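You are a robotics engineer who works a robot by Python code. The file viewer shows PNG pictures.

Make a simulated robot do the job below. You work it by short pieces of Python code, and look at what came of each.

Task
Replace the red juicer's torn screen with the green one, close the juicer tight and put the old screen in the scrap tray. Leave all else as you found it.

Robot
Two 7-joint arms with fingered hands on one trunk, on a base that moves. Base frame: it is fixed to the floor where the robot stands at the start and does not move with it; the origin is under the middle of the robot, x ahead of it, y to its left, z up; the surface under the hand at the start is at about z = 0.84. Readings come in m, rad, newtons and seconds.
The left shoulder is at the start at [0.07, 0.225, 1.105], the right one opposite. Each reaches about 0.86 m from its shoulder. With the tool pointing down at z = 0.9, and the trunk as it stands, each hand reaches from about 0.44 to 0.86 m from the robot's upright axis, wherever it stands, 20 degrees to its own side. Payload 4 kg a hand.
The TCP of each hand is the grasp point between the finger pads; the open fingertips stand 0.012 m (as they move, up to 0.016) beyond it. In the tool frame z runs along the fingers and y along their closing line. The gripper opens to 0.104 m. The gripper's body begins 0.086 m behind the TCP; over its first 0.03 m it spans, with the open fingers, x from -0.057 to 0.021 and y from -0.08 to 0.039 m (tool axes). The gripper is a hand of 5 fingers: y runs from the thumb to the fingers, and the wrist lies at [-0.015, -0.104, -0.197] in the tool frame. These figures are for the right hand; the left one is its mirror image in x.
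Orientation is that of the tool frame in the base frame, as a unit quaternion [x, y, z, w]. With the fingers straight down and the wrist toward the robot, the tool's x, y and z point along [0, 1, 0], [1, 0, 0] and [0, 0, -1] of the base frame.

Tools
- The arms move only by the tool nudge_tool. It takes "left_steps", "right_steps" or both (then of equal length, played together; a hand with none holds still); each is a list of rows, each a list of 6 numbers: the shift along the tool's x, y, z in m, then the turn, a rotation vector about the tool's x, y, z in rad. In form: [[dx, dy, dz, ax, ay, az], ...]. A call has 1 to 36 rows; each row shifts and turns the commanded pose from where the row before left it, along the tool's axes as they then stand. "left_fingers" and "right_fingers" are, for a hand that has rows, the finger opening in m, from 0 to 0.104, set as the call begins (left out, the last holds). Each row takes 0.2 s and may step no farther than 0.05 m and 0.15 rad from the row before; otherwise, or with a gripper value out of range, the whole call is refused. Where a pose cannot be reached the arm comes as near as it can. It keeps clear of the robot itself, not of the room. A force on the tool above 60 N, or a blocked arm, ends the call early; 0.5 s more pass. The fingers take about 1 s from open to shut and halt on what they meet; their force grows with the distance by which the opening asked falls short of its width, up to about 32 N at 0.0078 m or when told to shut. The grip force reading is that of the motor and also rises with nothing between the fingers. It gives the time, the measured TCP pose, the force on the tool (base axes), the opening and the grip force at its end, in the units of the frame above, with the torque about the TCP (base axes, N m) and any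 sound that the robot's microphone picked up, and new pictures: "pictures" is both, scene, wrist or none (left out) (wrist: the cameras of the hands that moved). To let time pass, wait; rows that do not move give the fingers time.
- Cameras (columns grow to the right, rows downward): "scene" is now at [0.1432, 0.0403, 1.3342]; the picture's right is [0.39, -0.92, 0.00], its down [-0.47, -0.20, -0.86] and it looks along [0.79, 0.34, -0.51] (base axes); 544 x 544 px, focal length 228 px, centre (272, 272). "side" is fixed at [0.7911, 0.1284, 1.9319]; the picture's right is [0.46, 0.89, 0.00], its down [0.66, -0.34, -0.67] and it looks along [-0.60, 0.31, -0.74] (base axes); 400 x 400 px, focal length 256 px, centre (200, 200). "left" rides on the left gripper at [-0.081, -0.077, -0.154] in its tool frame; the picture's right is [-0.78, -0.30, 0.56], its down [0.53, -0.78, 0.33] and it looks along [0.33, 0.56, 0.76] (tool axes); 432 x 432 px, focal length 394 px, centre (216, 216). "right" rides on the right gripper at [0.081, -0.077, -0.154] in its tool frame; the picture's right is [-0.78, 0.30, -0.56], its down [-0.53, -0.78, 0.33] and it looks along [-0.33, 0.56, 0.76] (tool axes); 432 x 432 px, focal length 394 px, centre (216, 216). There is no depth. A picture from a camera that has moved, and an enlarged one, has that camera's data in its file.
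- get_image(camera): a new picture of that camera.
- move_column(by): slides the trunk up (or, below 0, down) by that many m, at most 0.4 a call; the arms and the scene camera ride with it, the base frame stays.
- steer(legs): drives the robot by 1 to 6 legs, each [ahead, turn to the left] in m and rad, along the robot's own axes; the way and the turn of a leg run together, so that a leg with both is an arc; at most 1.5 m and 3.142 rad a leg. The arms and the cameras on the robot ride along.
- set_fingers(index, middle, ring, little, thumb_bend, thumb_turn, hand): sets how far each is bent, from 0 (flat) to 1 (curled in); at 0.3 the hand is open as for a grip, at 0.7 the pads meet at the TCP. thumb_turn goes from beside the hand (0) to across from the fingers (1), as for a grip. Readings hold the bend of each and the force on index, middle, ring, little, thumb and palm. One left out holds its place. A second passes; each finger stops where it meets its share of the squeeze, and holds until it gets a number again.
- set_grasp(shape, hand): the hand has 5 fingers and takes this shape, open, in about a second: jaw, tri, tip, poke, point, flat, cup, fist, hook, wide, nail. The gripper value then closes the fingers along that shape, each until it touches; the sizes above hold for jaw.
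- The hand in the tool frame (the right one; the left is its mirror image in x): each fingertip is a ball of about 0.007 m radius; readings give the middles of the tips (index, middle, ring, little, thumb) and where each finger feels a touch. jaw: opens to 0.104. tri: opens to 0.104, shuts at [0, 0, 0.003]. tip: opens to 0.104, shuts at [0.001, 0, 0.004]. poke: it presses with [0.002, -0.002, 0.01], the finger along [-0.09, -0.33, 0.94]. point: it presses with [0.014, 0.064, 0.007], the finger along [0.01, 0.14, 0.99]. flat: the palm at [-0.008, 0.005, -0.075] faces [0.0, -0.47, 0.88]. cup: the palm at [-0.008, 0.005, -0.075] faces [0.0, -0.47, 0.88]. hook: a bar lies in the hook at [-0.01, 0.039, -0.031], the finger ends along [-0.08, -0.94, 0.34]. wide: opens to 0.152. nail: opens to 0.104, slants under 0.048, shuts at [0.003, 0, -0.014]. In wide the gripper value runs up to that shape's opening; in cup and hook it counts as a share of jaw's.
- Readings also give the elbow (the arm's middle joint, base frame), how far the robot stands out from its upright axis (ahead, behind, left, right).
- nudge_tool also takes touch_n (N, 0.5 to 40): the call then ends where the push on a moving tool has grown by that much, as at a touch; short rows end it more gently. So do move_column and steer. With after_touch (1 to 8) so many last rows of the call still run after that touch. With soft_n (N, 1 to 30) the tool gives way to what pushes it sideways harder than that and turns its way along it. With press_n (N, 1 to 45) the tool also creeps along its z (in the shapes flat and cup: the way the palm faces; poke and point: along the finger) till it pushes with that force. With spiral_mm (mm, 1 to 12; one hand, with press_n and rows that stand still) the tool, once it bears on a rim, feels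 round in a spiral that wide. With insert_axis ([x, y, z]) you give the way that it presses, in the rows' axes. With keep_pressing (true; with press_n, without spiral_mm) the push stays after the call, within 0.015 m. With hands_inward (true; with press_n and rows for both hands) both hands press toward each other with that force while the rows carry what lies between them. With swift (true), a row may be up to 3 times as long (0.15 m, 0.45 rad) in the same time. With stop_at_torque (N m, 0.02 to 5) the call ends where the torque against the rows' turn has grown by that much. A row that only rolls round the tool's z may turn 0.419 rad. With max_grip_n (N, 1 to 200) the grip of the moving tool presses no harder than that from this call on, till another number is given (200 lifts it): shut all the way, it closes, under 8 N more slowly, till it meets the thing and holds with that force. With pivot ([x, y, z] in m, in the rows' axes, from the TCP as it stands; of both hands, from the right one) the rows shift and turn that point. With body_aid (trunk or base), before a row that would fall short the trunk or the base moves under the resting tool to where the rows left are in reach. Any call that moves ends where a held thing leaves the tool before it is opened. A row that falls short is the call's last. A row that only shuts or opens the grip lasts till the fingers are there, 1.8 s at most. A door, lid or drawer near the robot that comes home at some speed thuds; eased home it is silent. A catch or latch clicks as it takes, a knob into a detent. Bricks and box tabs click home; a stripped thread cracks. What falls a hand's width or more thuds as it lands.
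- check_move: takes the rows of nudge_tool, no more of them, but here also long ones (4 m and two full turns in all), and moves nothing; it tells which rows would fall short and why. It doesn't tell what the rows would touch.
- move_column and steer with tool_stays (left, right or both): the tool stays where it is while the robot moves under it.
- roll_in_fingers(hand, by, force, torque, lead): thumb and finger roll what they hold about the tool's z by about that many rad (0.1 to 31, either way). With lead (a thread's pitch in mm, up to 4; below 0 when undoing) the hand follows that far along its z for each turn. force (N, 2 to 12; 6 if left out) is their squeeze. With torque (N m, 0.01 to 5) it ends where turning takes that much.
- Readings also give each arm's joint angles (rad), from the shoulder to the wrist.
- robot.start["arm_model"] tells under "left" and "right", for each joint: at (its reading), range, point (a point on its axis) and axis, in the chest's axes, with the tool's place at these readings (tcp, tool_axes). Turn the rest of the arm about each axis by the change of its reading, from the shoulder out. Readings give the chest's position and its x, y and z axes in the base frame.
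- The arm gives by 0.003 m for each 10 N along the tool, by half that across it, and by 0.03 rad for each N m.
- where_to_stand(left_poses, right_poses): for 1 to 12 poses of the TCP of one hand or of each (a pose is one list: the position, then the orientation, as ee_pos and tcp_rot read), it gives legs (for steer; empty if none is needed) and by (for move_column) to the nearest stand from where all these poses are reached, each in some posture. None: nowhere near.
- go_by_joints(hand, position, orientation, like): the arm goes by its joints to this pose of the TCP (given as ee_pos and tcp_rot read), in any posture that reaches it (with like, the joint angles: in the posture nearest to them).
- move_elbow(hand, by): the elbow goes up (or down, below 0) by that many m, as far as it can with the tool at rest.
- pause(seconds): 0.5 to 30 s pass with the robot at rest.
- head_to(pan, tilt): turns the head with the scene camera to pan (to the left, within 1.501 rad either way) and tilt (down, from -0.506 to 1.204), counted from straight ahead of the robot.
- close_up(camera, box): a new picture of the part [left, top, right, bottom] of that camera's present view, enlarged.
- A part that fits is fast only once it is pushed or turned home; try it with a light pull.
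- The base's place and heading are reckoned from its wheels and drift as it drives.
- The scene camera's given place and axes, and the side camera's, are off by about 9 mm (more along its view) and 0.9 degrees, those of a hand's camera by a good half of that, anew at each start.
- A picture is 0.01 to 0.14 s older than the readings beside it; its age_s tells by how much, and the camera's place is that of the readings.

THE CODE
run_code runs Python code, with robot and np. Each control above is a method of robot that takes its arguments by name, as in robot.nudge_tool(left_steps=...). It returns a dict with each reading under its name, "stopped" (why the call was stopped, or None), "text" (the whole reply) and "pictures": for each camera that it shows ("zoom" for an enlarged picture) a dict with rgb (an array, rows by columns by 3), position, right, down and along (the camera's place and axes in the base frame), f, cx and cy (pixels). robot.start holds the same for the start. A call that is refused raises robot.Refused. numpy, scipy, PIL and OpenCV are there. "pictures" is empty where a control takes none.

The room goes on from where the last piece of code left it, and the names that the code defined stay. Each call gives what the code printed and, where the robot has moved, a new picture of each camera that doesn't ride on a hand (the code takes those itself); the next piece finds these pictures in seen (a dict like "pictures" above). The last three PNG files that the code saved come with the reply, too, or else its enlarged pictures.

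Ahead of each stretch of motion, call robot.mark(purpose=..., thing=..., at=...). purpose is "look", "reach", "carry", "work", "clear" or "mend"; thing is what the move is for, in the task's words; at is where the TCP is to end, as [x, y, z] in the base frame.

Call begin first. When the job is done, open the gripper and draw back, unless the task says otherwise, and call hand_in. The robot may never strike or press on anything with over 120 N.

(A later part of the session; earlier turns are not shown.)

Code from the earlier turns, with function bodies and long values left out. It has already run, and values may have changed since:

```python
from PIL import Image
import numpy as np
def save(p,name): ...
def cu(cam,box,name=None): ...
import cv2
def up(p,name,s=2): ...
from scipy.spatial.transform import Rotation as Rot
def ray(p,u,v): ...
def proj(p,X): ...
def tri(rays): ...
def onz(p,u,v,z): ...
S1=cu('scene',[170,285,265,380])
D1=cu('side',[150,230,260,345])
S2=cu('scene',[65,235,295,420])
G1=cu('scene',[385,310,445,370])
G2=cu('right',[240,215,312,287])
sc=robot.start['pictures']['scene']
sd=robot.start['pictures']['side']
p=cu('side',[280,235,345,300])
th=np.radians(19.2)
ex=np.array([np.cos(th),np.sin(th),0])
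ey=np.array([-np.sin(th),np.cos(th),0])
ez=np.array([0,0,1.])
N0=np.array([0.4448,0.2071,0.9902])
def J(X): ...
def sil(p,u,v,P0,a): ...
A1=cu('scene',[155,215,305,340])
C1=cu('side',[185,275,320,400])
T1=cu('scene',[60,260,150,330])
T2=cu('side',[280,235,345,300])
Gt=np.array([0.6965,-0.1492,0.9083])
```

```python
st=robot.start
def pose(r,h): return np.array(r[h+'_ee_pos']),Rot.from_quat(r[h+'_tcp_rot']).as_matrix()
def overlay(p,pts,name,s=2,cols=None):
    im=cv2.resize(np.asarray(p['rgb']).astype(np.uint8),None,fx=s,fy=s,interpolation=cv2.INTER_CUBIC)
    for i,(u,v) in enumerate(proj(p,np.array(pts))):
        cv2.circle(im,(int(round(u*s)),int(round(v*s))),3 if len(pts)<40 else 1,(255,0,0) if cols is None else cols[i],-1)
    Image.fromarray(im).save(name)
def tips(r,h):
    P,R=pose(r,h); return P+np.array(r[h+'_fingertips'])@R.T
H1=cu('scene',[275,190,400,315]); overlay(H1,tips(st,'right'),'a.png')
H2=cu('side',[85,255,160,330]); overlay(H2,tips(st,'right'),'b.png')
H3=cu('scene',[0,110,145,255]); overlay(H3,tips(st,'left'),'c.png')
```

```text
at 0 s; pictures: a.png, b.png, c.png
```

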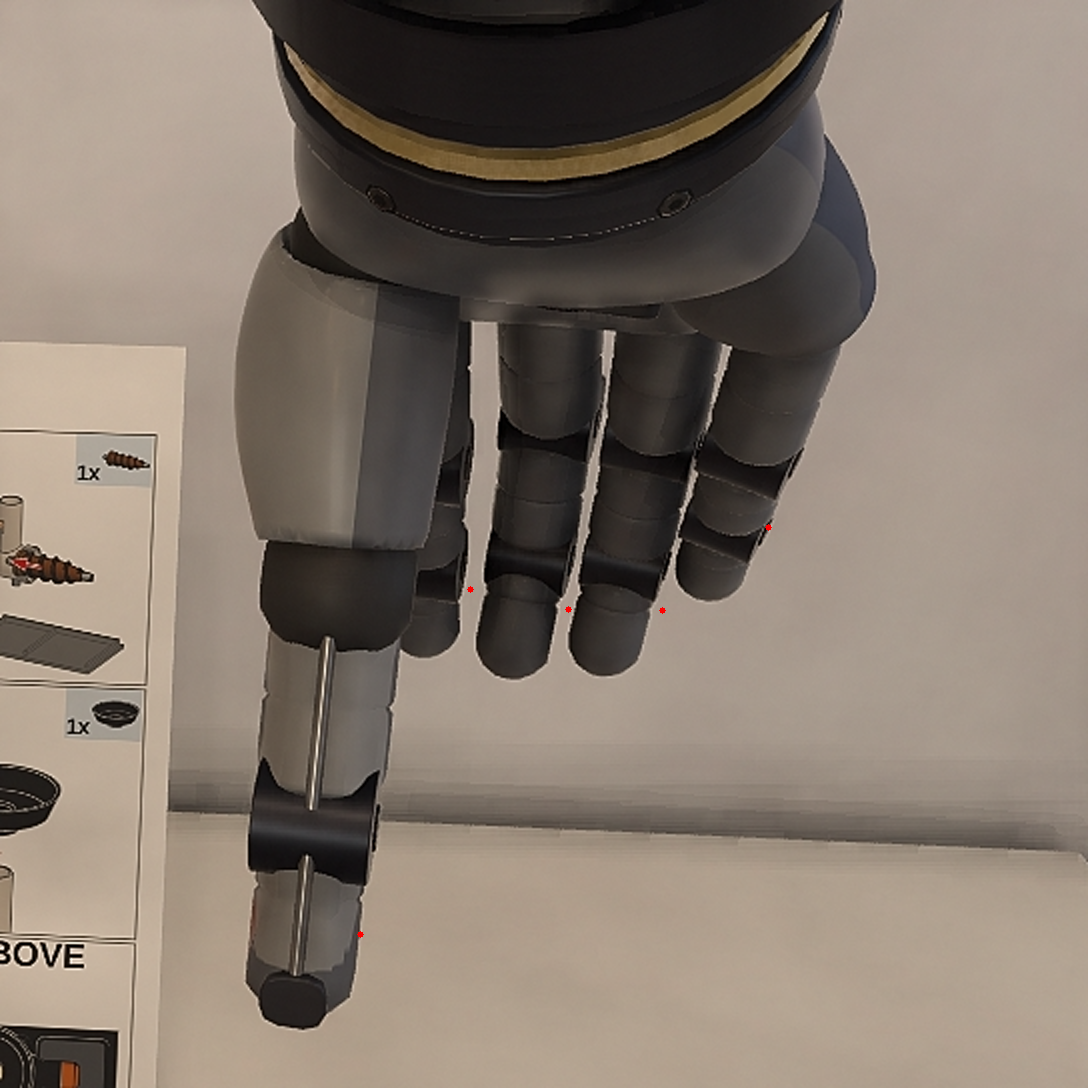

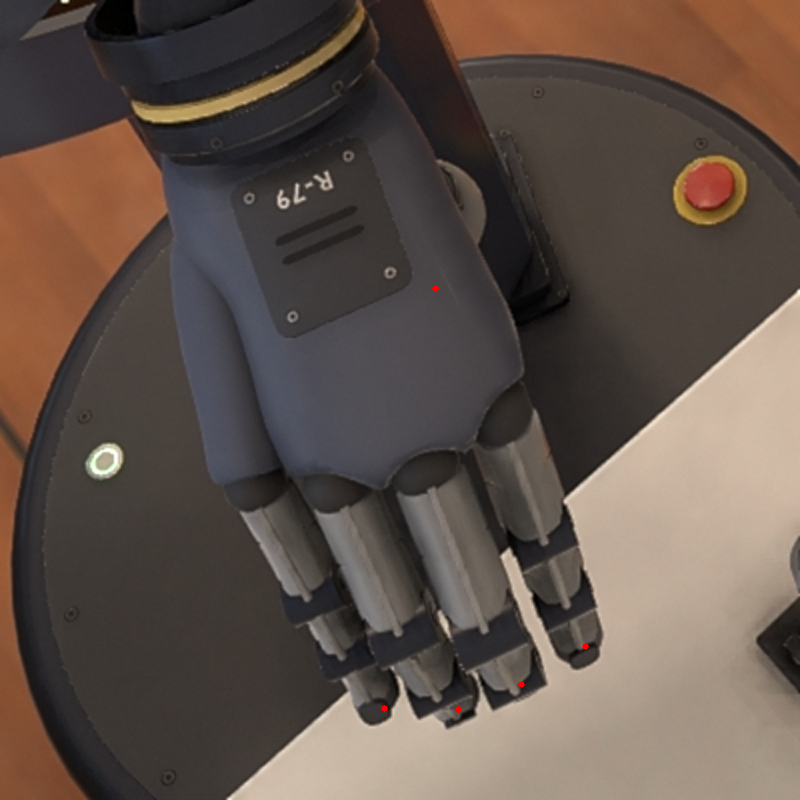

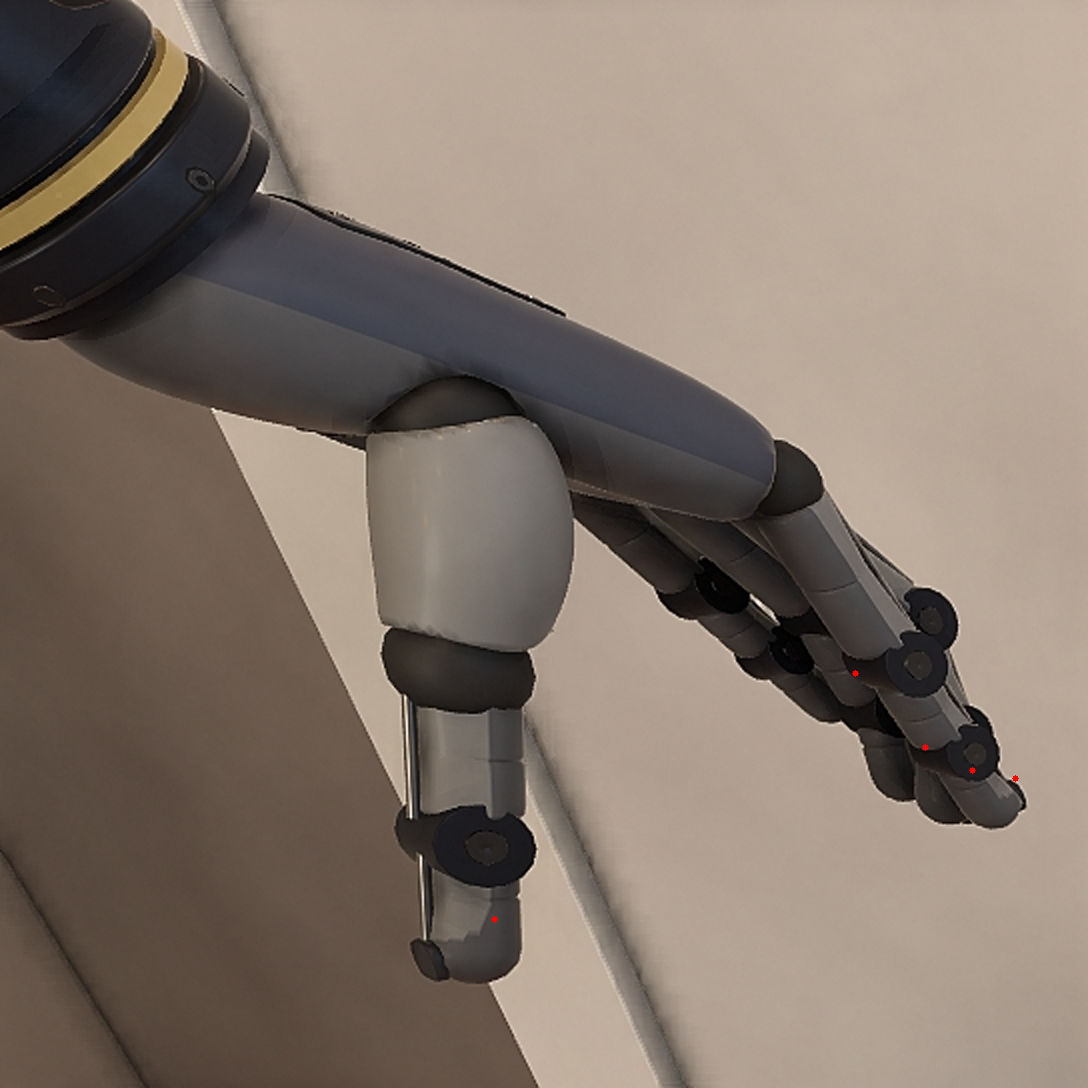

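```python
TL=np.array([0.6372,0.6288,1.0955]);TR=np.array([0.7718,0.2279,1.0954]);BR=np.array([0.6267,0.1797,0.839])
U=(TR-TL);V=(BR-TR)
W,Hh=840,600
def rectify(p):
    gx,gy=np.meshgrid(np.linspace(-0.05,1.05,W),np.linspace(-0.05,1.05,Hh))
    X=TL+gx[...,None]*U+gy[...,None]*V
    uv=proj(p,X.reshape(-1,3)).reshape(Hh,W,2).astype(np.float32)
    return cv2.remap(np.asarray(p['rgb']).astype(np.uint8),uv[...,0]-0.5,uv[...,1]-0.5,cv2.INTER_CUBIC),uv
RZ=cu('right',[0,0,180,180]); LZ=cu('left',[130,0,432,302])
views=dict(scene=A1,side=C1,right=RZ,left=LZ)
rec={k:rectify(v) for k,v in views.items()}
Image.fromarray(np.vstack([np.hstack([rec['scene'][0],rec['side'][0]]),np.hstack([rec['right'][0],rec['left'][0]])])).save('a.png')
RF=cu('right',[200,150,320,270]); overlay(RF,tips(st,'right'),'b.png')
RT=cu('right',[125,340,217,432]); overlay(RT,tips(st,'right'),'c.png')
```

```text
at 0 s; pictures: a.png, b.png, c.png
```

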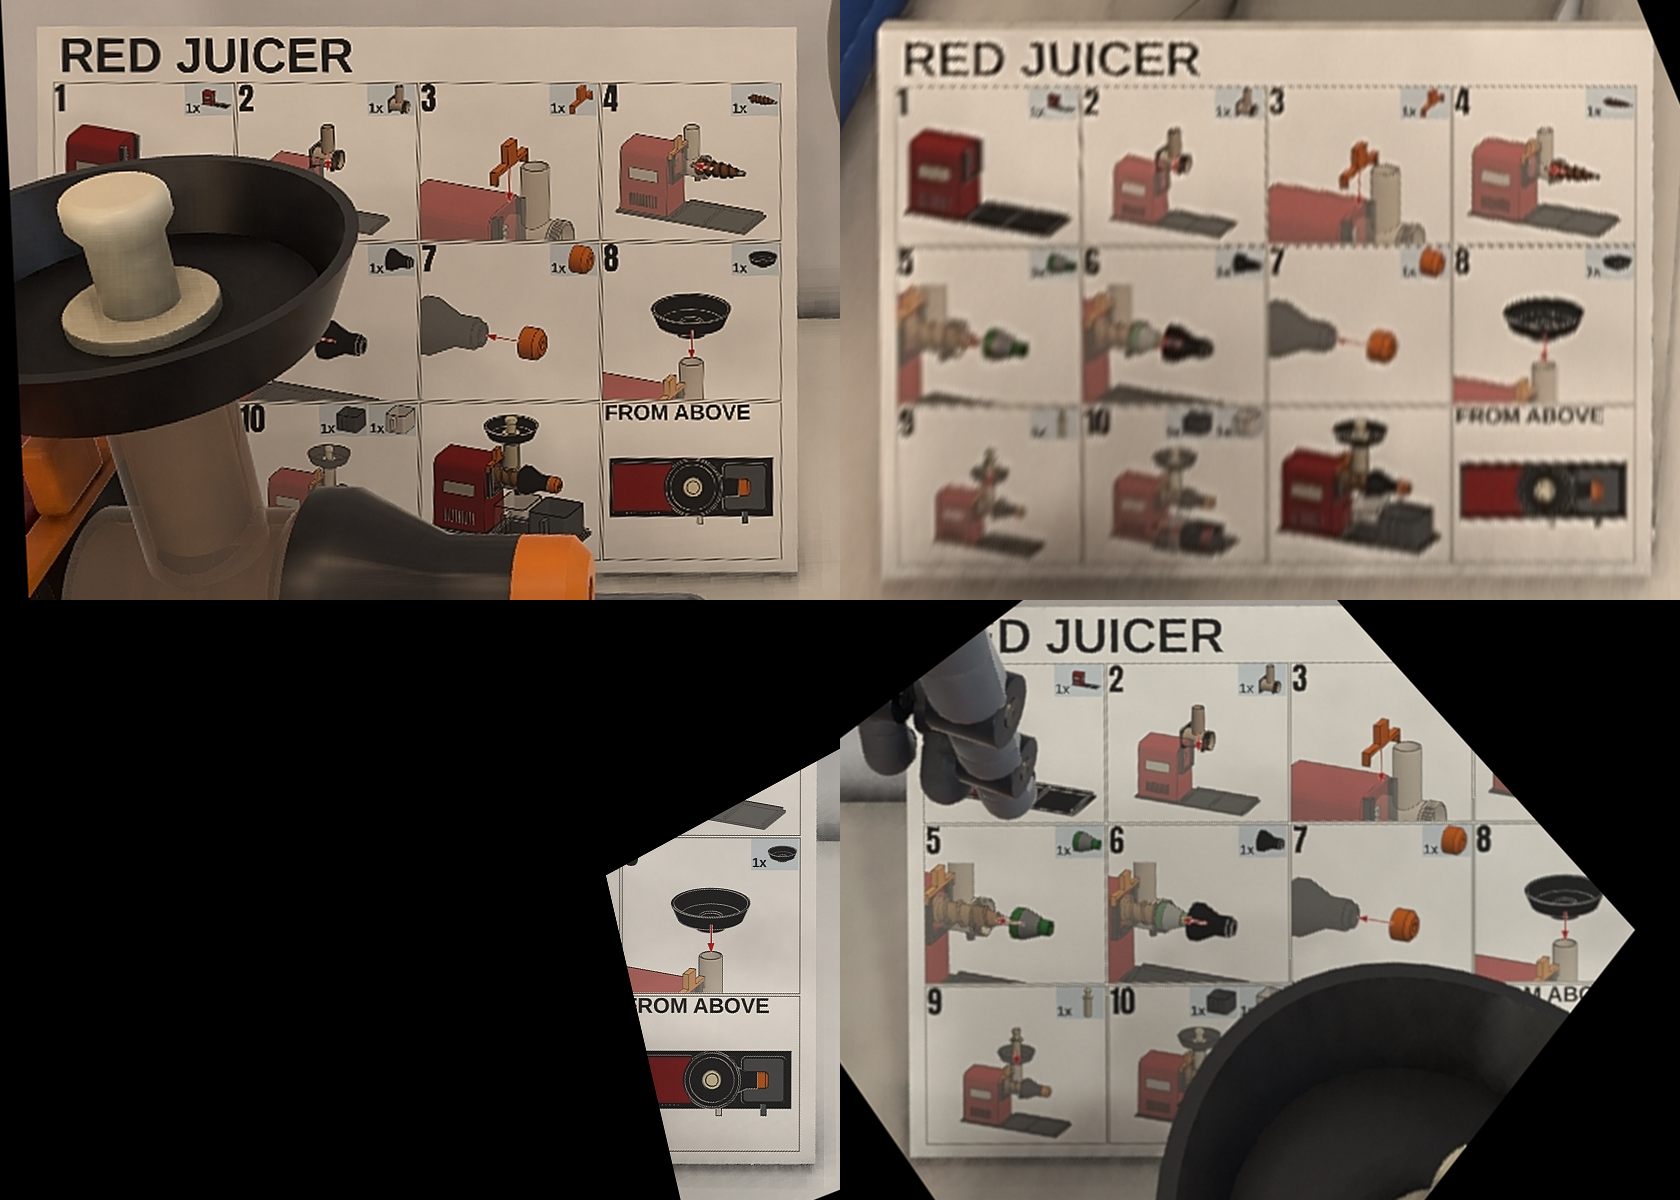

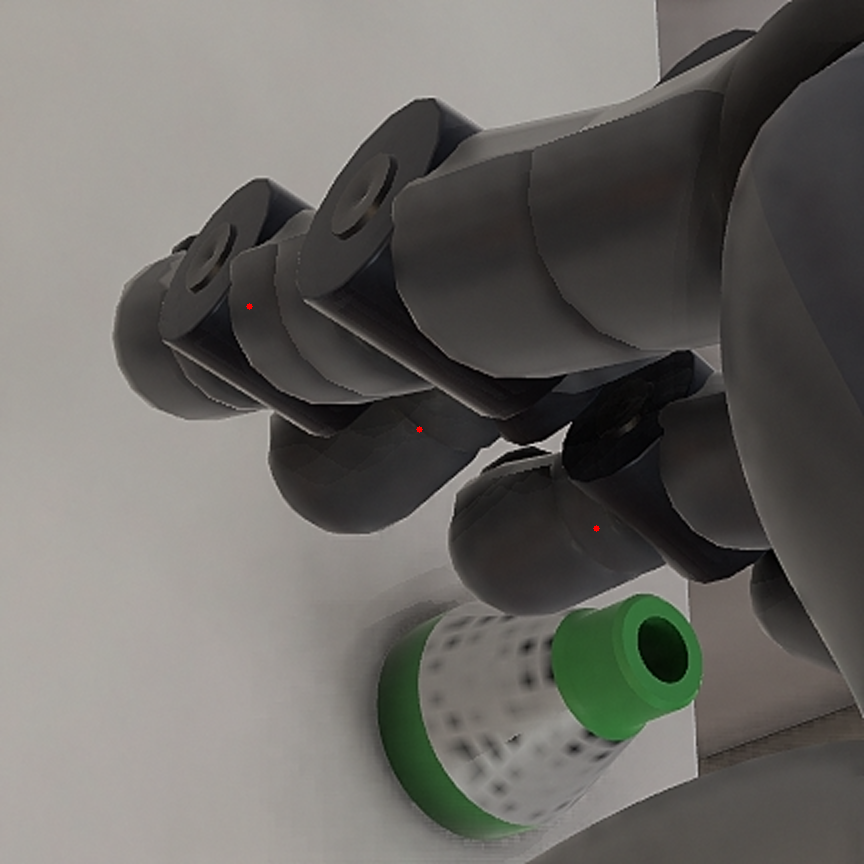

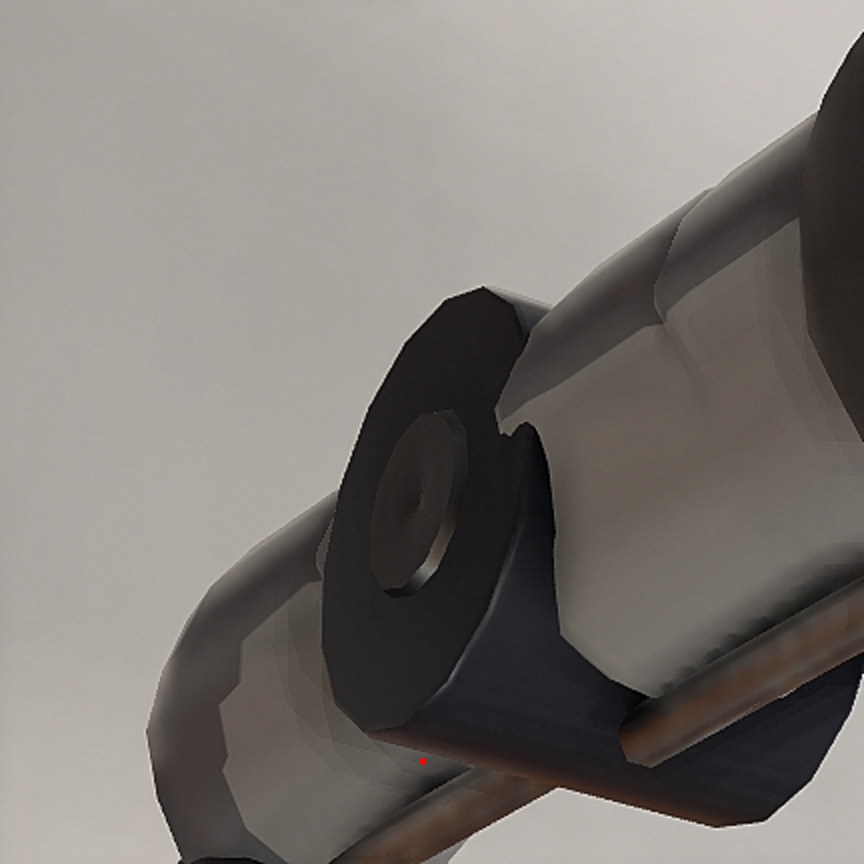

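```python
from scipy.optimize import least_squares
def gray(im,s): 
    return cv2.GaussianBlur(cv2.cvtColor(im,cv2.COLOR_RGB2GRAY).astype(np.float32),(0,0),s)
g={k:gray(v[0],1.0 if k=='side' else 2.0) for k,v in rec.items()}
ref=g['side']
feat={ # side-rectified coords : cameras that see it
 (120,58):['scene'],(280,58):['scene','left'],(235,100):['scene','left'],(405,100):['scene','left'],(590,100):['scene'],(765,102):['scene'],
 (690,175):['scene'],(520,175):['scene','left'],(590,262):['scene','left'],(770,265):['scene','right'],(705,320):['scene','right'],(540,345):['scene','left'],
 (700,415):['scene','right'],(725,485):['scene','right'],(165,345):['left'],(345,342):['left'],(145,510):['left'],(235,265):['left'],(415,265):['left'],(235,420):['left']}
off=dict(scene=(-2,-3),right=(17,-9),left=(26,-22))
obs=[]  # (point id, camera name, picture, u, v, sigma px)
pts0={}
def samp(uv,x,y): return [float(cv2.getRectSubPix(np.ascontiguousarray(uv[...,i]),(1,1),(float(x),float(y)))[0,0]) for i in (0,1)]
for (x,y),cams in feat.items():
    h=28; T=ref[y-h:y+h+1,x-h:x+h+1]; pid=f's{x}_{y}'
    obs.append((pid,'side',C1,*samp(rec['side'][1],x,y),0.7))
    pts0[pid]=TL+(-0.05+1.1*x/(W-1))*U+(-0.05+1.1*y/(Hh-1))*V
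    for c in cams:
        X,Y=x+off[c][0],y+off[c][1]; m=9
        y0=max(Y-h-m,0)
        S=g[c][y0:Y+h+m+1,X-h-m:X+h+m+1]
        M=cv2.matchTemplate(S,T,cv2.TM_CCOEFF_NORMED); j,i=np.unravel_index(M.argmax(),M.shape)
        if 0<i<M.shape[1]-1 and 0<j<M.shape[0]-1 and M.max()>0.7:
            di=0.5*(M[j,i-1]-M[j,i+1])/(M[j,i-1]-2*M[j,i]+M[j,i+1]); dj=0.5*(M[j-1,i]-M[j+1,i])/(M[j-1,i]-2*M[j,i]+M[j+1,i])
            xx,yy=X-m+i+di,y0+h+j+dj
            obs.append((pid,c,views[c],*samp(rec[c][1],xx,yy),1.0))
            print(pid,c,round(xx-x,1),round(yy-y,1),round(float(M.max()),2))
LF=cu('left',[112,150,232,270]); overlay(LF,tips(st,'left'),'a.png')
LT=cu('left',[215,340,307,432]); overlay(LT,tips(st,'left'),'b.png')
H4=cu('side',[205,185,275,255]); overlay(H4,tips(st,'left'),'c.png')
```

```text
s120_58 scene -3.2 -4.0 0.97
s280_58 scene -5.7 -3.6 0.96
s280_58 left 24.4 -23.3 0.97
s235_100 scene -5.3 -3.5 0.96
s235_100 left 24.7 -22.8 0.97
s405_100 scene -8.2 -3.5 0.97
s405_100 left 22.9 -23.3 0.98
s520_175 scene -9.8 -3.6 0.98
s520_175 left 22.1 -23.2 0.98
s590_262 left 21.4 -22.3 0.97
s540_345 scene -9.8 -3.3 0.99
s540_345 left 22.1 -21.7 0.99
s165_345 left 26.1 -21.2 0.99
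s345_342 left 24.3 -21.8 0.99
s145_510 left 26.9 -20.5 0.98
s235_265 left 25.2 -21.8 0.98
s415_265 left 23.1 -22.4 0.98
s235_420 left 25.1 -20.6 0.98
at 0 s; pictures: a.png, b.png, c.png
```

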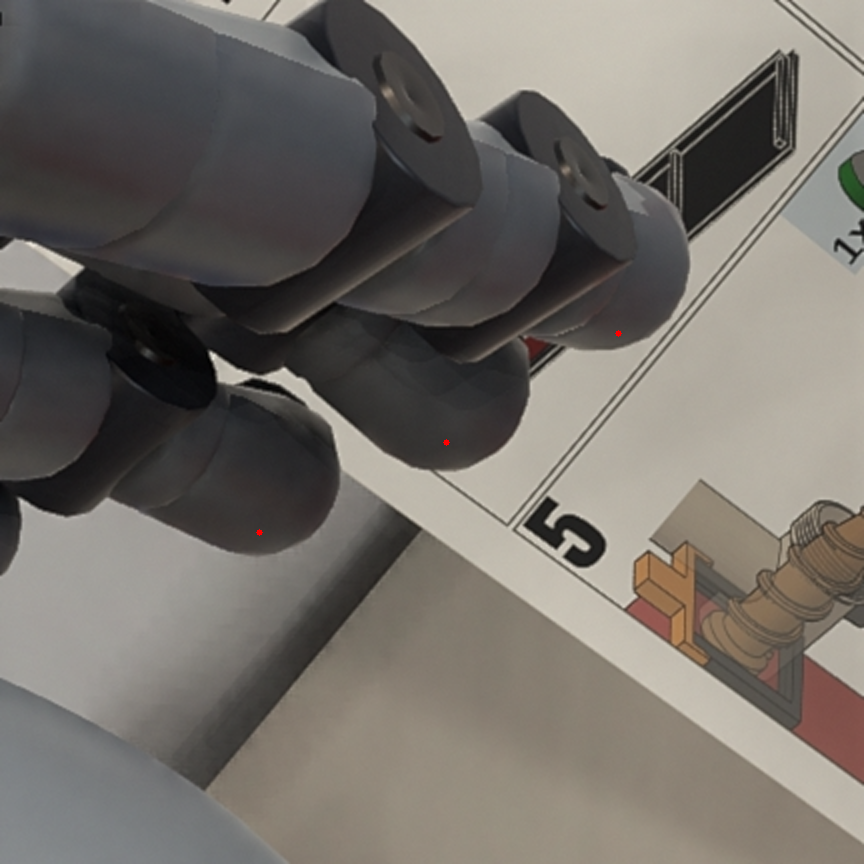

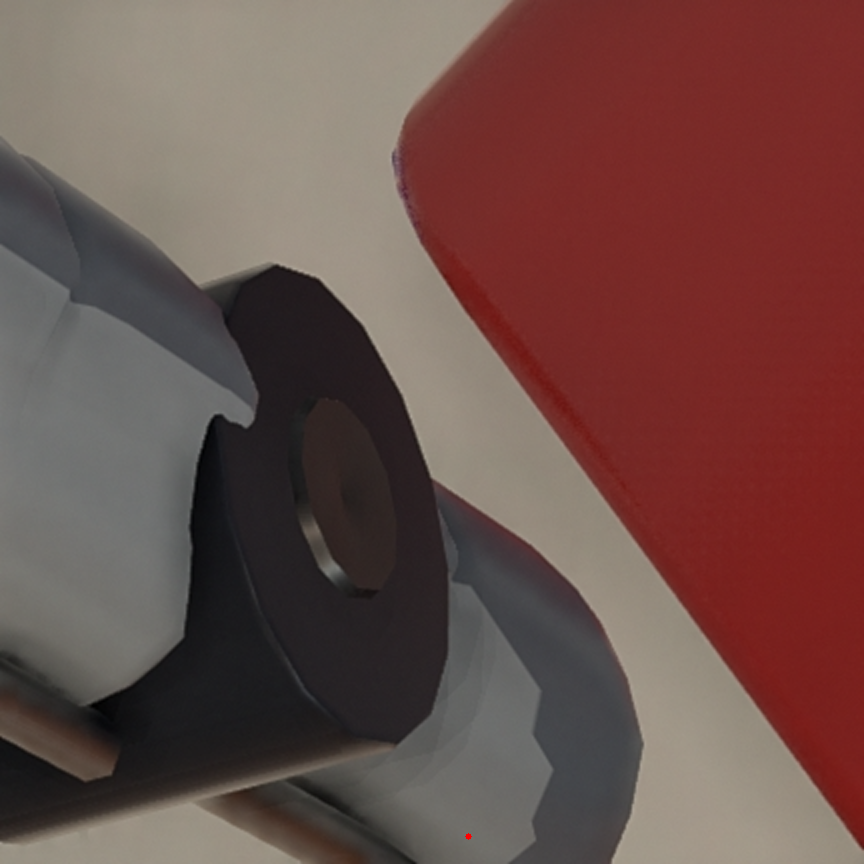

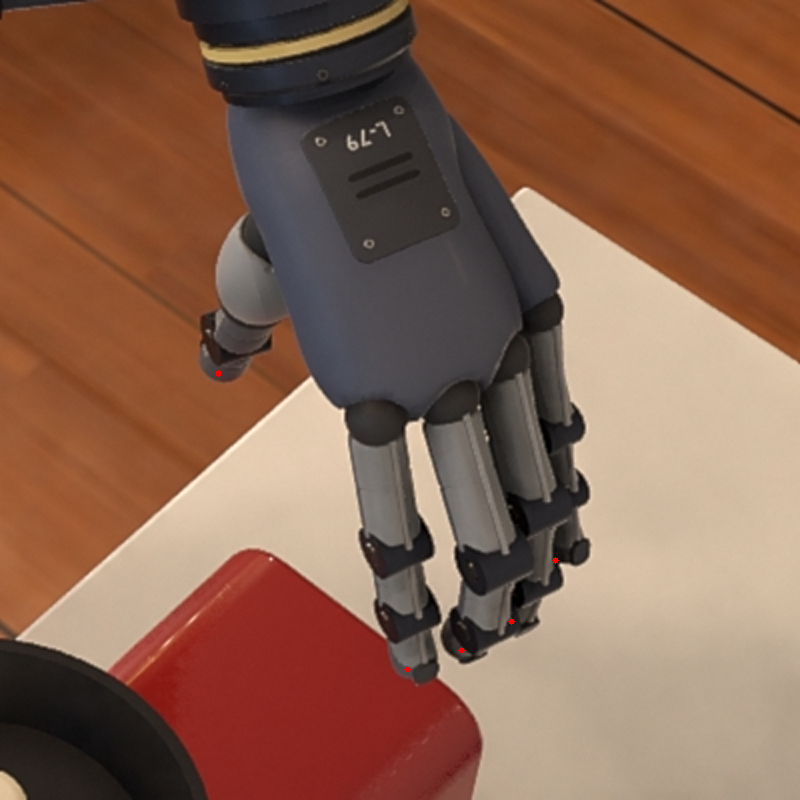

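```python
obs=[]
off=dict(scene=(-9,-3),right=(8,-11),left=(24,-22))
for (x,y),cams in feat.items():
    h=28; T=ref[y-h:y+h+1,x-h:x+h+1]; pid=f's{x}_{y}'
    obs.append((pid,'side',C1,*samp(rec['side'][1],x,y),0.7))
    for c in cams:
        X,Y=x+off[c][0],y+off[c][1]; m=12
        y0=max(Y-h-m,0)
        S=g[c][y0:Y+h+m+1,X-h-m:X+h+m+1]
        M=cv2.matchTemplate(S,T,cv2.TM_CCOEFF_NORMED); j,i=np.unravel_index(M.argmax(),M.shape)
        if 0<i<M.shape[1]-1 and 0<j<M.shape[0]-1 and M.max()>0.8:
            di=0.5*(M[j,i-1]-M[j,i+1])/(M[j,i-1]-2*M[j,i]+M[j,i+1]); dj=0.5*(M[j-1,i]-M[j+1,i])/(M[j-1,i]-2*M[j,i]+M[j+1,i])
            xx,yy=X-m+i+di,y0+h+j+dj
            obs.append((pid,c,views[c],*samp(rec[c][1],xx,yy),1.0))
        else: print('miss',pid,c)
known={}
tr,tl=tips(st,'right'),tips(st,'left')
for i in range(5): known[f'r{i}']=tr[i]; known[f'l{i}']=tl[i]
def add(pid,c,p,u,v,s,scale=2): obs.append((pid,c,p,u/scale,v/scale,s))
for pid,u,v in [('r0',424,620),('r1',514,642),('r2',607,640),('r3',711,567)]: add(pid,'scene',H1,u,v,2.5)
add('r4','scene',H1,305,975,5)
for pid,u,v in [('l0',990,802),('l1',945,797),('l2',890,773)]: add(pid,'scene',H3,u,v,2.5)
add('l4','scene',H3,484,946,4)
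for pid,u,v in [('r0',578,643),('r3',376,703)]: add(pid,'side',H2,u,v,2.5)
for pid,u,v in [('l0',413,662),('l1',465,640),('l4',223,362),('l3',568,547)]: add(pid,'side',H4,u,v,2.5)
for pid,u,v in [('r0',195,337),('r1',350,453),('r2',528,535)]: add(pid,'right',RF,u,v,5)
for pid,u,v in [('l0',608,268),('l1',448,390),('l2',260,475)]: add(pid,'left',LF,u,v,5)
add('r4','right',RT,315,760,15); add('l4','left',LT,475,765,15)
def pair(pid,*items):
    for c,p,u,v,s in items: obs.append((pid,c,p,u,v,s))
    pts0[pid]=tri([ray(p,u,v) for c,p,u,v,s in items])[0]
pair('noz',('scene',S1,963/2,525/2,1),('side',D1,193/2,515/2,1.5))
pair('push',('scene',S2,254,103,1.5),('side',D1,384/2,177/2,1.5))
pair('gtop',('scene',G1,682/2,353/2,1),('right',G2,625/2,302/2,1))
pair('pfr',('scene',S2,511,329,1.5),('side',D1,228/2,772/2,2))
pair('pnr',('scene',S2,506,455,1.5),('side',D1,60/2,592/2,2))
pair('trNL',('scene',T1,180/2,572/2,3),('side',T2,360/2,148/2,3))
pair('trFL',('scene',T1,515/2,337/2,4),('side',T2,675/2,355/2,3))
Z1=cu('scene',[484,450,544,510]); Z2=cu('side',[15,360,55,400]); Z3=cu('scene',[380,267,420,307]); Z4=cu('right',[260,95,320,155]); Z5=cu('side',[335,250,375,290])
def mosaic(ps,name,n=3,size=544):
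    ims=[cv2.resize(np.asarray(p['rgb'] if isinstance(p,dict) else p).astype(np.uint8),(size,size),interpolation=cv2.INTER_CUBIC) for p in ps]
    while len(ims)%n: ims.append(np.zeros_like(ims[0]))
    Image.fromarray(np.vstack([np.hstack(ims[i:i+n]) for i in range(0,len(ims),n)])).save(name)
mosaic([Z1,Z2,Z3,Z4,Z5],'a.png'); print([z['rgb'].shape for z in [Z1,Z2,Z3,Z4,Z5]])
```

```text
[(544, 544, 3), (400, 400, 3), (544, 544, 3), (432, 432, 3), (400, 400, 3)]
at 0 s; pictures: a.png
```

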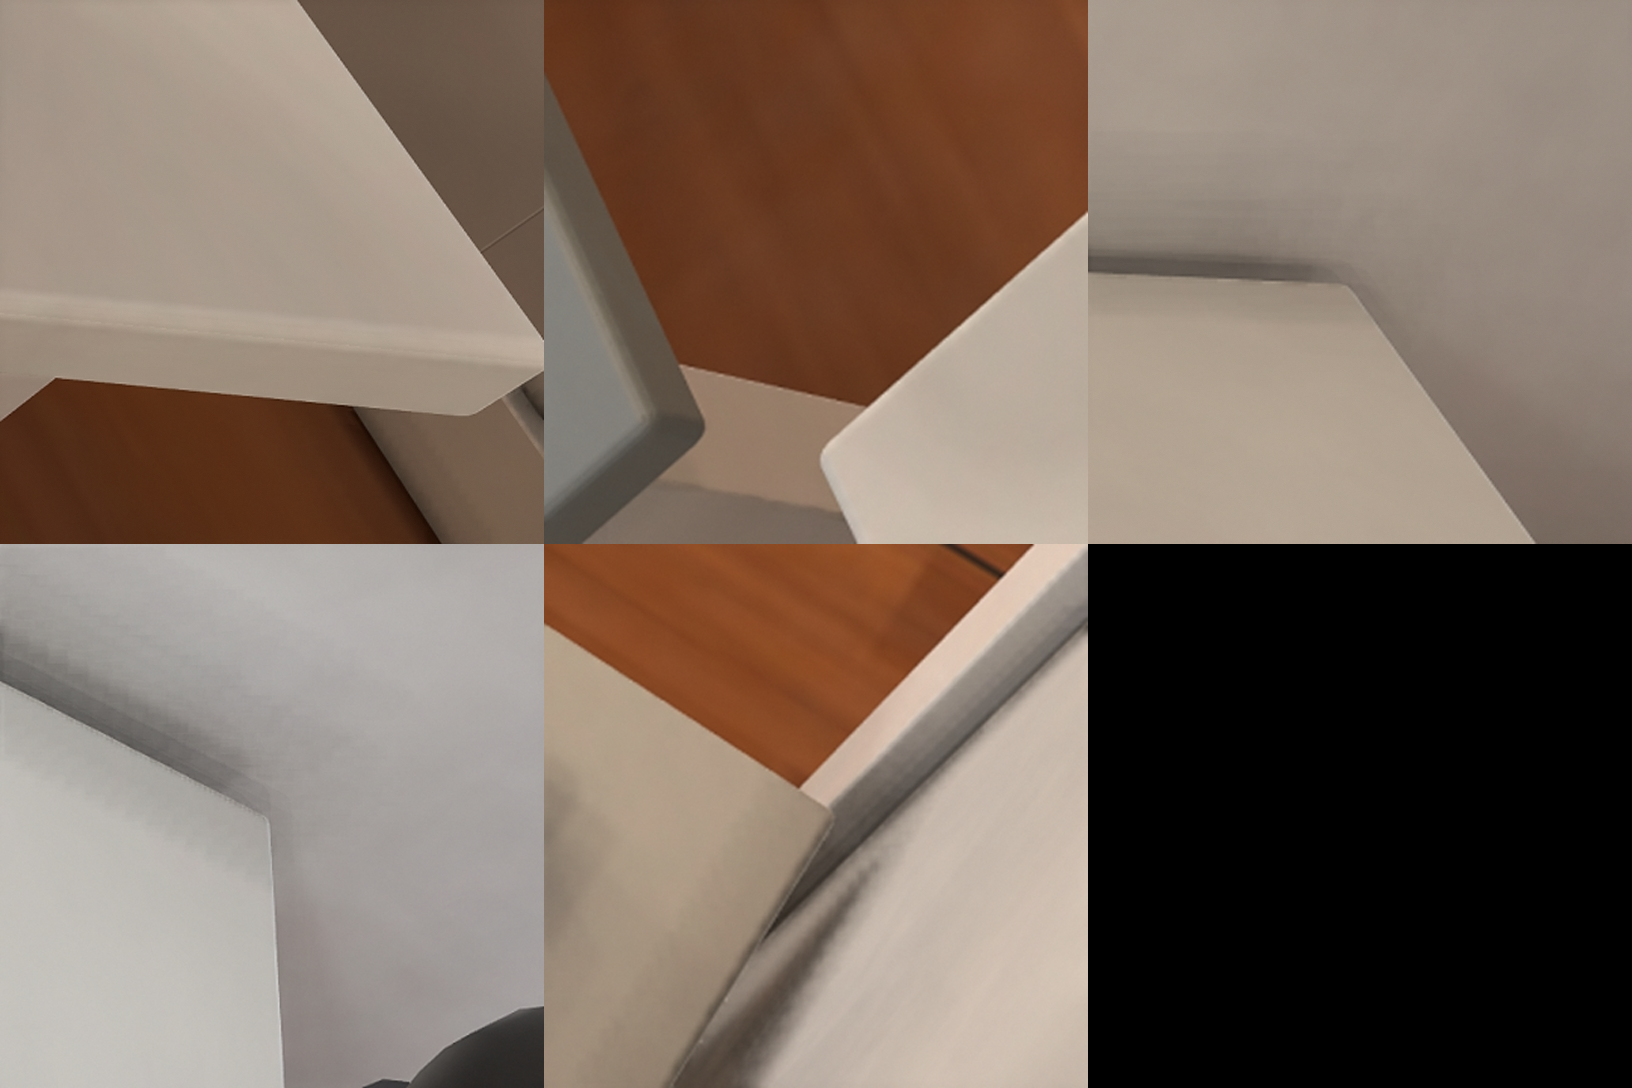

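```python
k4=400/544; k3=432/544
pair('tNR',('scene',Z1,552,353,5),('side',Z2,(821-544)*k4,456*k4,4))
pair('tFR',('scene',Z3,1348-1088,283,3),('right',Z4,269*k3,(816-544)*k3,3))
pair('tFL',('scene',T1,519/2,302/2,3),('side',Z5,(838-544)*k4,(812-544)*k4,4))
CAMS=['scene','side','right','left']
cal={c:np.zeros(6) for c in CAMS}
def fix(p,c,x=None):
    x=cal[c] if x is None else x
    R=np.stack([p['right'],p['down'],p['along']],1)
    R2=R@Rot.from_rotvec(x[3:]).as_matrix()
    q=dict(p); q['position']=np.array(p['position'])+R@x[:3]; q['right'],q['down'],q['along']=R2.T
    return q
def solveBA(extra=None,verbose=True):
    ids=list(pts0); 
    def res(x):
        cs={c:x[6*i:6*i+6] for i,c in enumerate(CAMS)}; P={k:x[24+3*i:27+3*i] for i,k in enumerate(ids)}; P.update(known)
        r=[];cache={}
        for pid,c,p,u,v,s in obs:
            if id(p) not in cache: cache[id(p)]=fix(p,c,cs[c])
            r+=list((proj(cache[id(p)],P[pid])[0]-[u,v])/s)
        for c in CAMS:
            k=1 if c in('scene','side') else 0.6
            r+=list(cs[c][:3]/(k*np.array([.005,.005,.008])))+list(cs[c][3:]/(k*0.01))
        r+=[(P['tNR'][2]-P['tFR'][2])/.002,(P['tFL'][2]-P['tFR'][2])/.002,(P['pfr'][2]-P['pnr'][2])/.001]
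        return np.array(r)
    x0=np.concatenate([cal[c] for c in CAMS]+[pts0[k] for k in ids])
    s=least_squares(res,x0,loss='soft_l1',x_scale=0.01)
    for i,c in enumerate(CAMS): cal[c]=s.x[6*i:6*i+6]
    P={k:s.x[24+3*i:27+3*i] for i,k in enumerate(ids)}
    cov=np.linalg.inv(s.jac.T@s.jac); sd_=np.sqrt(np.diag(cov))
    if verbose:
        print('rms',np.sqrt(np.mean(s.fun**2)))
        for c in CAMS: print(c,cal[c])
        for i,k in enumerate(ids):
            if not k.startswith('s'): print(k,P[k],sd_[24+3*i:27+3*i])
        print([(o[0],o[1],np.round(s.fun[2*i:2*i+2],1).tolist()) for i,o in enumerate(obs) if np.abs(s.fun[2*i:2*i+2]).max()>1.5])
    return P
P=solveBA()
for a,b in [('tNR','tFR'),('pnr','pfr'),('tFR','tFL'),('noz','push')]:
    d=P[b]-P[a]; print(a,b,np.degrees(np.arctan2(d[1],d[0])),np.linalg.norm(d[:2]))
```

```text
rms 0.44179153620700906
scene [ 0.0054 -0.0037 -0.0046  0.006   0.007  -0.0003]
side [ 0.0019 -0.0015  0.0087 -0.0075 -0.0032 -0.0007]
right [ 0.0042 -0.0016 -0.0066  0.      0.0004 -0.0043]
left [ 0.0003  0.0035  0.0021 -0.0045 -0.0018  0.0017]
noz [0.4502 0.2031 0.9952] [0.0014 0.0009 0.0016]
push [0.4062 0.3345 1.1625] [0.0014 0.0014 0.0014]
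gtop [ 0.7067 -0.16    0.9081] [0.0031 0.0021 0.0025]
pfr [0.5351 0.174  0.8542] [0.0026 0.0022 0.0031]
pnr [0.4039 0.1268 0.854 ] [0.0018 0.0014 0.0031]
trNL [0.4535 0.874  0.8832] [0.0022 0.004  0.0032]
trFL [0.5722 0.913  0.8829] [0.0026 0.0045 0.0042]
tNR [ 0.4543 -0.327   0.8408] [0.0018 0.0025 0.0026]
tFR [ 1.0166 -0.1366  0.8404] [0.0053 0.0027 0.0029]
tFL [0.6285 1.0132 0.8402] [0.0026 0.0042 0.003 ]
[('l2', 'scene', [2.1, 0.3]), ('l4', 'scene', [-2.1, 0.4])]
tNR tFR 18.710495589749236 0.5936811006349656
pnr pfr 19.791475316954905 0.13940607147872688
tFR tFL 108.6555071447007 1.2134870700983558
noz push 108.52408279915497 0.13857883306456836
at 0 s; pictures: none, as the robot has not moved
```

```python
th=np.radians(18.7)
ex=np.array([np.cos(th),np.sin(th),0]); ey=np.array([-np.sin(th),np.cos(th),0])
N0=P['noz'].copy()
S1c,D1c,S2c=fix(S1,'scene'),fix(D1,'side'),fix(S2,'scene')
for nm,pts in dict(top=[(935,406),(822,401),(672,388),(492,282),(410,280),(340,315),(20,295)],bot=[(915,642),(803,636),(655,625),(445,711),(358,706),(280,652),(20,634)]).items():
    print(nm,[np.round(sil(S1c,u/2,v/2,N0,ey),4).tolist() for u,v in pts])
for nm,pts in dict(top=[(182,470),(212,446),(247,409),(272,345),(297,321)],bot=[(235,538),(263,507),(299,471),(368,449),(390,424)]).items():
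    print(nm,[np.round(sil(D1c,u/2,v/2,N0,ey),4).tolist() for u,v in pts])
for nm,a,b in [('grey cup near right',(490,382),(85/2,540/2)),('grey cup far right',(498,286),(220/2,685/2))]:
    X,e=tri([ray(S2c,*a),ray(D1c,*b)]); print(nm,X,J(X),np.round(e,4))
print('cup rim side',[np.round(J(onz(D1c,u/2,v/2,0.934)),3) for u,v in [(150,615),(150,470),(290,610),(330,500)]])
Pr,Rr=pose(st,'right'); H1c,H2c=fix(H1,'scene'),fix(H2,'side')
for nm,a,b in [('lit MCP',(785,335),(255,490)),('lit PIP',(748,462),(312,605)),('lit DIP',(724,532),(345,660)),('ring PIP',(645,460),(402,640)),('mid PIP',(545,440),(490,640)),('hypo edge',(876,280),(190,390))]:
    X,e=tri([ray(H1c,a[0]/2,a[1]/2),ray(H2c,b[0]/2,b[1]/2)]); T=Rr.T@(X-Pr); print(nm,T,np.hypot(*T[:2]),np.round(e,4))
# arm model
AM=st['arm_model']
def fk(h,q,chest=np.array([0,0,1.1043]),Rc=np.eye(3)):
    m=AM[h]; R=np.eye(3); t=np.zeros(3); pts=[]
    for i in range(7):
        a=np.array(m['axis'][i]); a=a/np.linalg.norm(a); p=np.array(m['point'][i])
        pts.append(R@p+t)
        Ri=Rot.from_rotvec(a*(q[i]-m['at'][i])).as_matrix(); ti=p-Ri@p
        t=R@ti+t; R=R@Ri
    return chest+Rc@(R@np.array(m['tcp'])+t),Rc@R@np.array(m['tool_axes']).T,chest+np.array(pts)@Rc.T
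def ik(h,Pt,Rt,q0,w=0.01,**kw):
    lo,hi=np.array(AM[h]['range']).T
    def r(q):
        p,R,_=fk(h,q,**kw); return np.concatenate([(p-Pt)*10,Rot.from_matrix(R@Rt.T).as_rotvec()*2,w*(q-q0)])
    s=least_squares(r,np.clip(q0,lo+.051,hi-.051),bounds=(lo+.05,hi-.05))
    return s.x,np.linalg.norm(s.fun[:6])
def Rphi(phi):
    R0=np.stack([ez,ex,ey],1); return R0@Rot.from_rotvec([0,0,np.radians(phi)]).as_matrix()
G0=N0+0.045*ey
q=np.array(st['right_joint angles']); qs={}
for phi in [60,80,100,120,140,160,180,200,220]:
    q,e=ik('right',G0,Rphi(phi),q); qs[phi]=q; print(phi,np.round(q,2),round(e,3),fk('right',q)[2][3])
q=qs[60]
for phi in [40,20,0,-20,-40]:
    q,e=ik('right',G0,Rphi(phi),q); qs[phi]=q; print(phi,np.round(q,2),round(e,3),fk('right',q)[2][3])
```

```text
top [[0.0066, 0.0208], [0.0275, 0.0206], [0.0556, 0.0215], [0.0909, 0.039], [0.1065, 0.0386], [0.1192, 0.0316], [0.1808, 0.0322]]
bot [[0.007, -0.0208], [0.0273, -0.0209], [0.0544, -0.0205], [0.0902, -0.0373], [0.1061, -0.0374], [0.1221, -0.029], [0.1707, -0.0286]]
top [[0.0098, -0.0201], [0.0293, -0.0184], [0.0555, -0.0197], [0.0879, -0.035], [0.1069, -0.0351]]
bot [[0.0081, 0.023], [0.0288, 0.0219], [0.0549, 0.0219], [0.0897, 0.0391], [0.1076, 0.0382]]
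grey cup near right [0.4137 0.1483 0.932 ] [-0.0522 -0.0402  0.932 ] [0.0016 0.0016]
grey cup far right [0.5152 0.1831 0.936 ] [ 0.0551 -0.0397  0.936 ] [0.0024 0.0024]
cup rim side [array([ 0.003, -0.04 ,  0.934]), array([-0.055,  0.011,  0.934]), array([0.054, 0.014, 0.934]), array([0.029, 0.069, 0.934])]
lit MCP [-0.0483  0.0169 -0.0759] 0.05114502674412952 [0.0013 0.0013]
lit PIP [-0.0468  0.0381 -0.0471] 0.06038776758890912 [0.0012 0.0012]
lit DIP [-0.0453  0.0479 -0.03  ] 0.06590494963436809 [0.0011 0.0011]
ring PIP [-0.03    0.0532 -0.0388] 0.06110193130941813 [0.0011 0.0011]
mid PIP [-0.0111  0.0623 -0.036 ] 0.06324791435901428 [0.0005 0.0005]
hypo edge [-0.056  -0.0071 -0.0924] 0.05648845995131827 [0.0005 0.0005]
60 [ 1.18  0.14 -1.22  1.7  -1.82  0.88 -0.76] 0.0 [ 0.3774 -0.2526  0.9861]
80 [ 1.21  0.08 -1.16  1.56 -1.56  1.07 -0.68] 0.0 [ 0.3821 -0.2332  0.996 ]
100 [ 1.23  0.01 -1.12  1.39 -1.35  1.24 -0.58] 0.0 [ 0.3842 -0.2103  1.003 ]
120 [ 1.24 -0.07 -1.09  1.19 -1.17  1.41 -0.46] 0.0 [ 0.3834 -0.1851  1.0076]
140 [ 1.24 -0.15 -1.06  0.98 -1.01  1.56 -0.32] 0.0 [ 0.3797 -0.1589  1.0098]
160 [ 1.24 -0.23 -1.03  0.77 -0.87  1.69 -0.15] 0.0 [ 0.373  -0.1335  1.0095]
180 [ 1.21 -0.3  -0.99  0.6  -0.74  1.78  0.06] 0.0 [ 0.3645 -0.1124  1.0055]
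200 [ 1.16 -0.33 -0.95  0.52 -0.62  1.79  0.32] 0.0 [ 0.356  -0.1032  0.9924]
220 [ 1.06 -0.3  -0.93  0.59 -0.51  1.68  0.61] 0.0 [ 0.347  -0.1115  0.9643]
40 [ 1.11  0.18 -1.24  1.79 -2.12  0.72 -0.84] 0.0 [ 0.3665 -0.2642  0.9635]
20 [ 1.    0.19 -1.24  1.82 -2.42  0.54 -0.96] 0.0 [ 0.3493 -0.2688  0.933 ]
0 [ 0.9   0.19 -1.23  1.79 -2.66  0.31 -1.13] 0.0 [ 0.33   -0.2677  0.9047]
-20 [ 0.82  0.16 -1.21  1.69 -2.81  0.04 -1.35] 0.0 [ 0.3148 -0.2601  0.885 ]
-40 [ 0.82  0.13 -1.23  1.55 -2.81 -0.28 -1.64] 0.0 [ 0.3157 -0.2498  0.8846]
at 0 s; pictures: none, as the robot has not moved
```

```python
N0=P['noz']+np.array([0,0,0.0003])+0.0012*ex
def rows_from(poses,P0,R0):
    out=[]
    for Pn,Rn in poses:
        out.append([*(R0.T@(Pn-P0)),*Rot.from_matrix(R0.T@Rn).as_rotvec()]); P0,R0=Pn,Rn
    return [[float(x) for x in r] for r in out]
def resample(dense,dp=0.03,dr=0.13,ease=True):
    # dense list of poses -> evenly timed rows
    s=[0]
    for (a,A),(b,B) in zip(dense,dense[1:]):
        s.append(s[-1]+max(np.linalg.norm(b-a)/dp,np.linalg.norm(Rot.from_matrix(A.T@B).as_rotvec())/dr,1e-9))
    s=np.array(s); n=int(np.ceil(s[-1]))
    w=np.ones(n+ (2 if ease and n>=2 else 0))
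    if ease and n>=2: w[0]=0.5; w[-1]=0.5
    tt=np.cumsum(w)/w.sum()*s[-1]; out=[]
    for t in tt:
        i=min(np.searchsorted(s,t,side='right')-1,len(s)-2); f=(t-s[i])/(s[i+1]-s[i])
        (a,A),(b,B)=dense[i],dense[i+1]
        out.append((a+f*(b-a),A@Rot.from_rotvec(f*Rot.from_matrix(A.T@B).as_rotvec()).as_matrix()))
    return out
def lin(a,b,n=20):
    v=Rot.from_matrix(a[1].T@b[1]).as_rotvec()
    return [(a[0]+f*(b[0]-a[0]),a[1]@Rot.from_rotvec(f*v).as_matrix()) for f in np.linspace(0,1,n+1)]
def show(poses,h='right'):
    m=np.array([1 if h=='right' else -1,1,1])
    for Pn,Rn in poses:
        print('tcp',np.round(J(Pn),3),'wr',np.round(J(Pn+Rn@(m*[-.015,-.104,-.197])),3),'cam',np.round(J(Pn+Rn@(m*[.081,-.077,-.154])),3),'lit',np.round(J(Pn+Rn@(m*[-.043,.057,-.019])),3))
P0,R0=pose(st,'right')
q0=np.array(st['right_joint angles'])
qa,e=ik('right',N0-0.035*ey,Rphi(195),qs[200]); print(qa,e)
dense=[]
for f in np.linspace(0,1,41):
    p_,R_,_=fk('right',q0+f*(qa-q0)); dense.append((p_,R_))
show(dense[::4])
print(J(P0))
```

```text
[ 1.1482 -0.1486 -0.9313  0.6671 -0.6224  1.861   0.3093] 3.047882227657732e-05
tcp [-0.057 -0.112  1.164] wr [-0.16  -0.093  1.361] cam [-0.104 -0.01   1.318] lit [-0.017 -0.171  1.183]
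tcp [-0.053 -0.093  1.144] wr [-0.123 -0.103  1.356] cam [-0.058 -0.023  1.322] lit [-0.023 -0.16   1.144]
tcp [-0.05  -0.075  1.128] wr [-0.086 -0.116  1.345] cam [-0.011 -0.044  1.312] lit [-0.035 -0.145  1.11 ]
tcp [-0.045 -0.059  1.114] wr [-0.048 -0.131  1.326] cam [ 0.033 -0.069  1.288] lit [-0.05  -0.127  1.084]
tcp [-0.039 -0.047  1.102] wr [-0.012 -0.147  1.299] cam [ 0.07  -0.096  1.249] lit [-0.065 -0.107  1.067]
tcp [-0.033 -0.037  1.089] wr [ 0.022 -0.164  1.265] cam [ 0.098 -0.122  1.199] lit [-0.077 -0.087  1.058]
tcp [-0.025 -0.031  1.075] wr [ 0.052 -0.18   1.222] cam [ 0.113 -0.145  1.139] lit [-0.085 -0.071  1.056]
tcp [-0.018 -0.028  1.059] wr [ 0.077 -0.196  1.172] cam [ 0.115 -0.163  1.076] lit [-0.085 -0.058  1.058]
tcp [-0.01  -0.028  1.041] wr [ 0.094 -0.211  1.114] cam [ 0.105 -0.177  1.012] lit [-0.078 -0.051  1.06 ]
tcp [-0.004 -0.03   1.02 ] wr [ 0.104 -0.223  1.051] cam [ 0.083 -0.185  0.952] lit [-0.064 -0.049  1.059]
tcp [ 0.    -0.035  0.996] wr [ 0.104 -0.232  0.983] cam [ 0.053 -0.189  0.897] lit [-0.044 -0.054  1.052]
[-0.0556 -0.1112  1.1646]
at 0 s; pictures: none, as the robot has not moved
```

```python
last={}
def brief(r,h='right',more=False):
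    P_,R_=pose(r,h); F=np.array(r[h+'_wrist_force']); M=np.array(r[h+'_moment'])
    print(h,'t',r['time'],'stop',r['stopped'],'| J',np.round(J(P_),4),'F_J',np.round([F@ex,F@ey,F[2]],1),'M_J',np.round([M@ex,M@ey,M[2]],2),'w',r[h+'_width'],'g',r[h+'_grasp_force'],'ff',r[h+'_finger forces'])
    ex_=[l for l in r['text'].split('\n') if not l.startswith(('left_','right_','time','trunk','robot x','stands','chest','head'))]
    if ex_: print('   ',ex_)
    if more: print('    q',r[h+'_joint angles'],'tips',r[h+'_fingertips'],'chest',r['chest position'],'base',r['robot x, y, heading'])
def go(h,poses,base=None,fingers=None,check=False,**kw):
    global cur
    P0,R0=base if base is not None else pose(cur,h)
    rows=rows_from(poses,P0,R0)
    if check:
        print(robot.check_move(**{h+'_steps':rows})['text']); return
    a={h+'_steps':rows}
    if fingers is not None: a[h+'_fingers']=fingers
    cur=robot.nudge_tool(**a,**kw); brief(cur,h); return cur
cur=st
dense[0]=(P0,R0); dense[-1]=(N0-0.035*ey,Rphi(195))
pa=resample(dense,dp=0.035,dr=0.14); print(len(pa))
go('right',pa,check=True)
```

```text
26
every row is in reach
right fingertips at the last pose, as now bent (base frame): [[0.406, 0.154, 1.005], [0.409, 0.156, 1.021], [0.415, 0.153, 1.038], [0.426, 0.137, 1.052], [0.515, 0.19, 0.98]]
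at 0 s; pictures: scene, side
```

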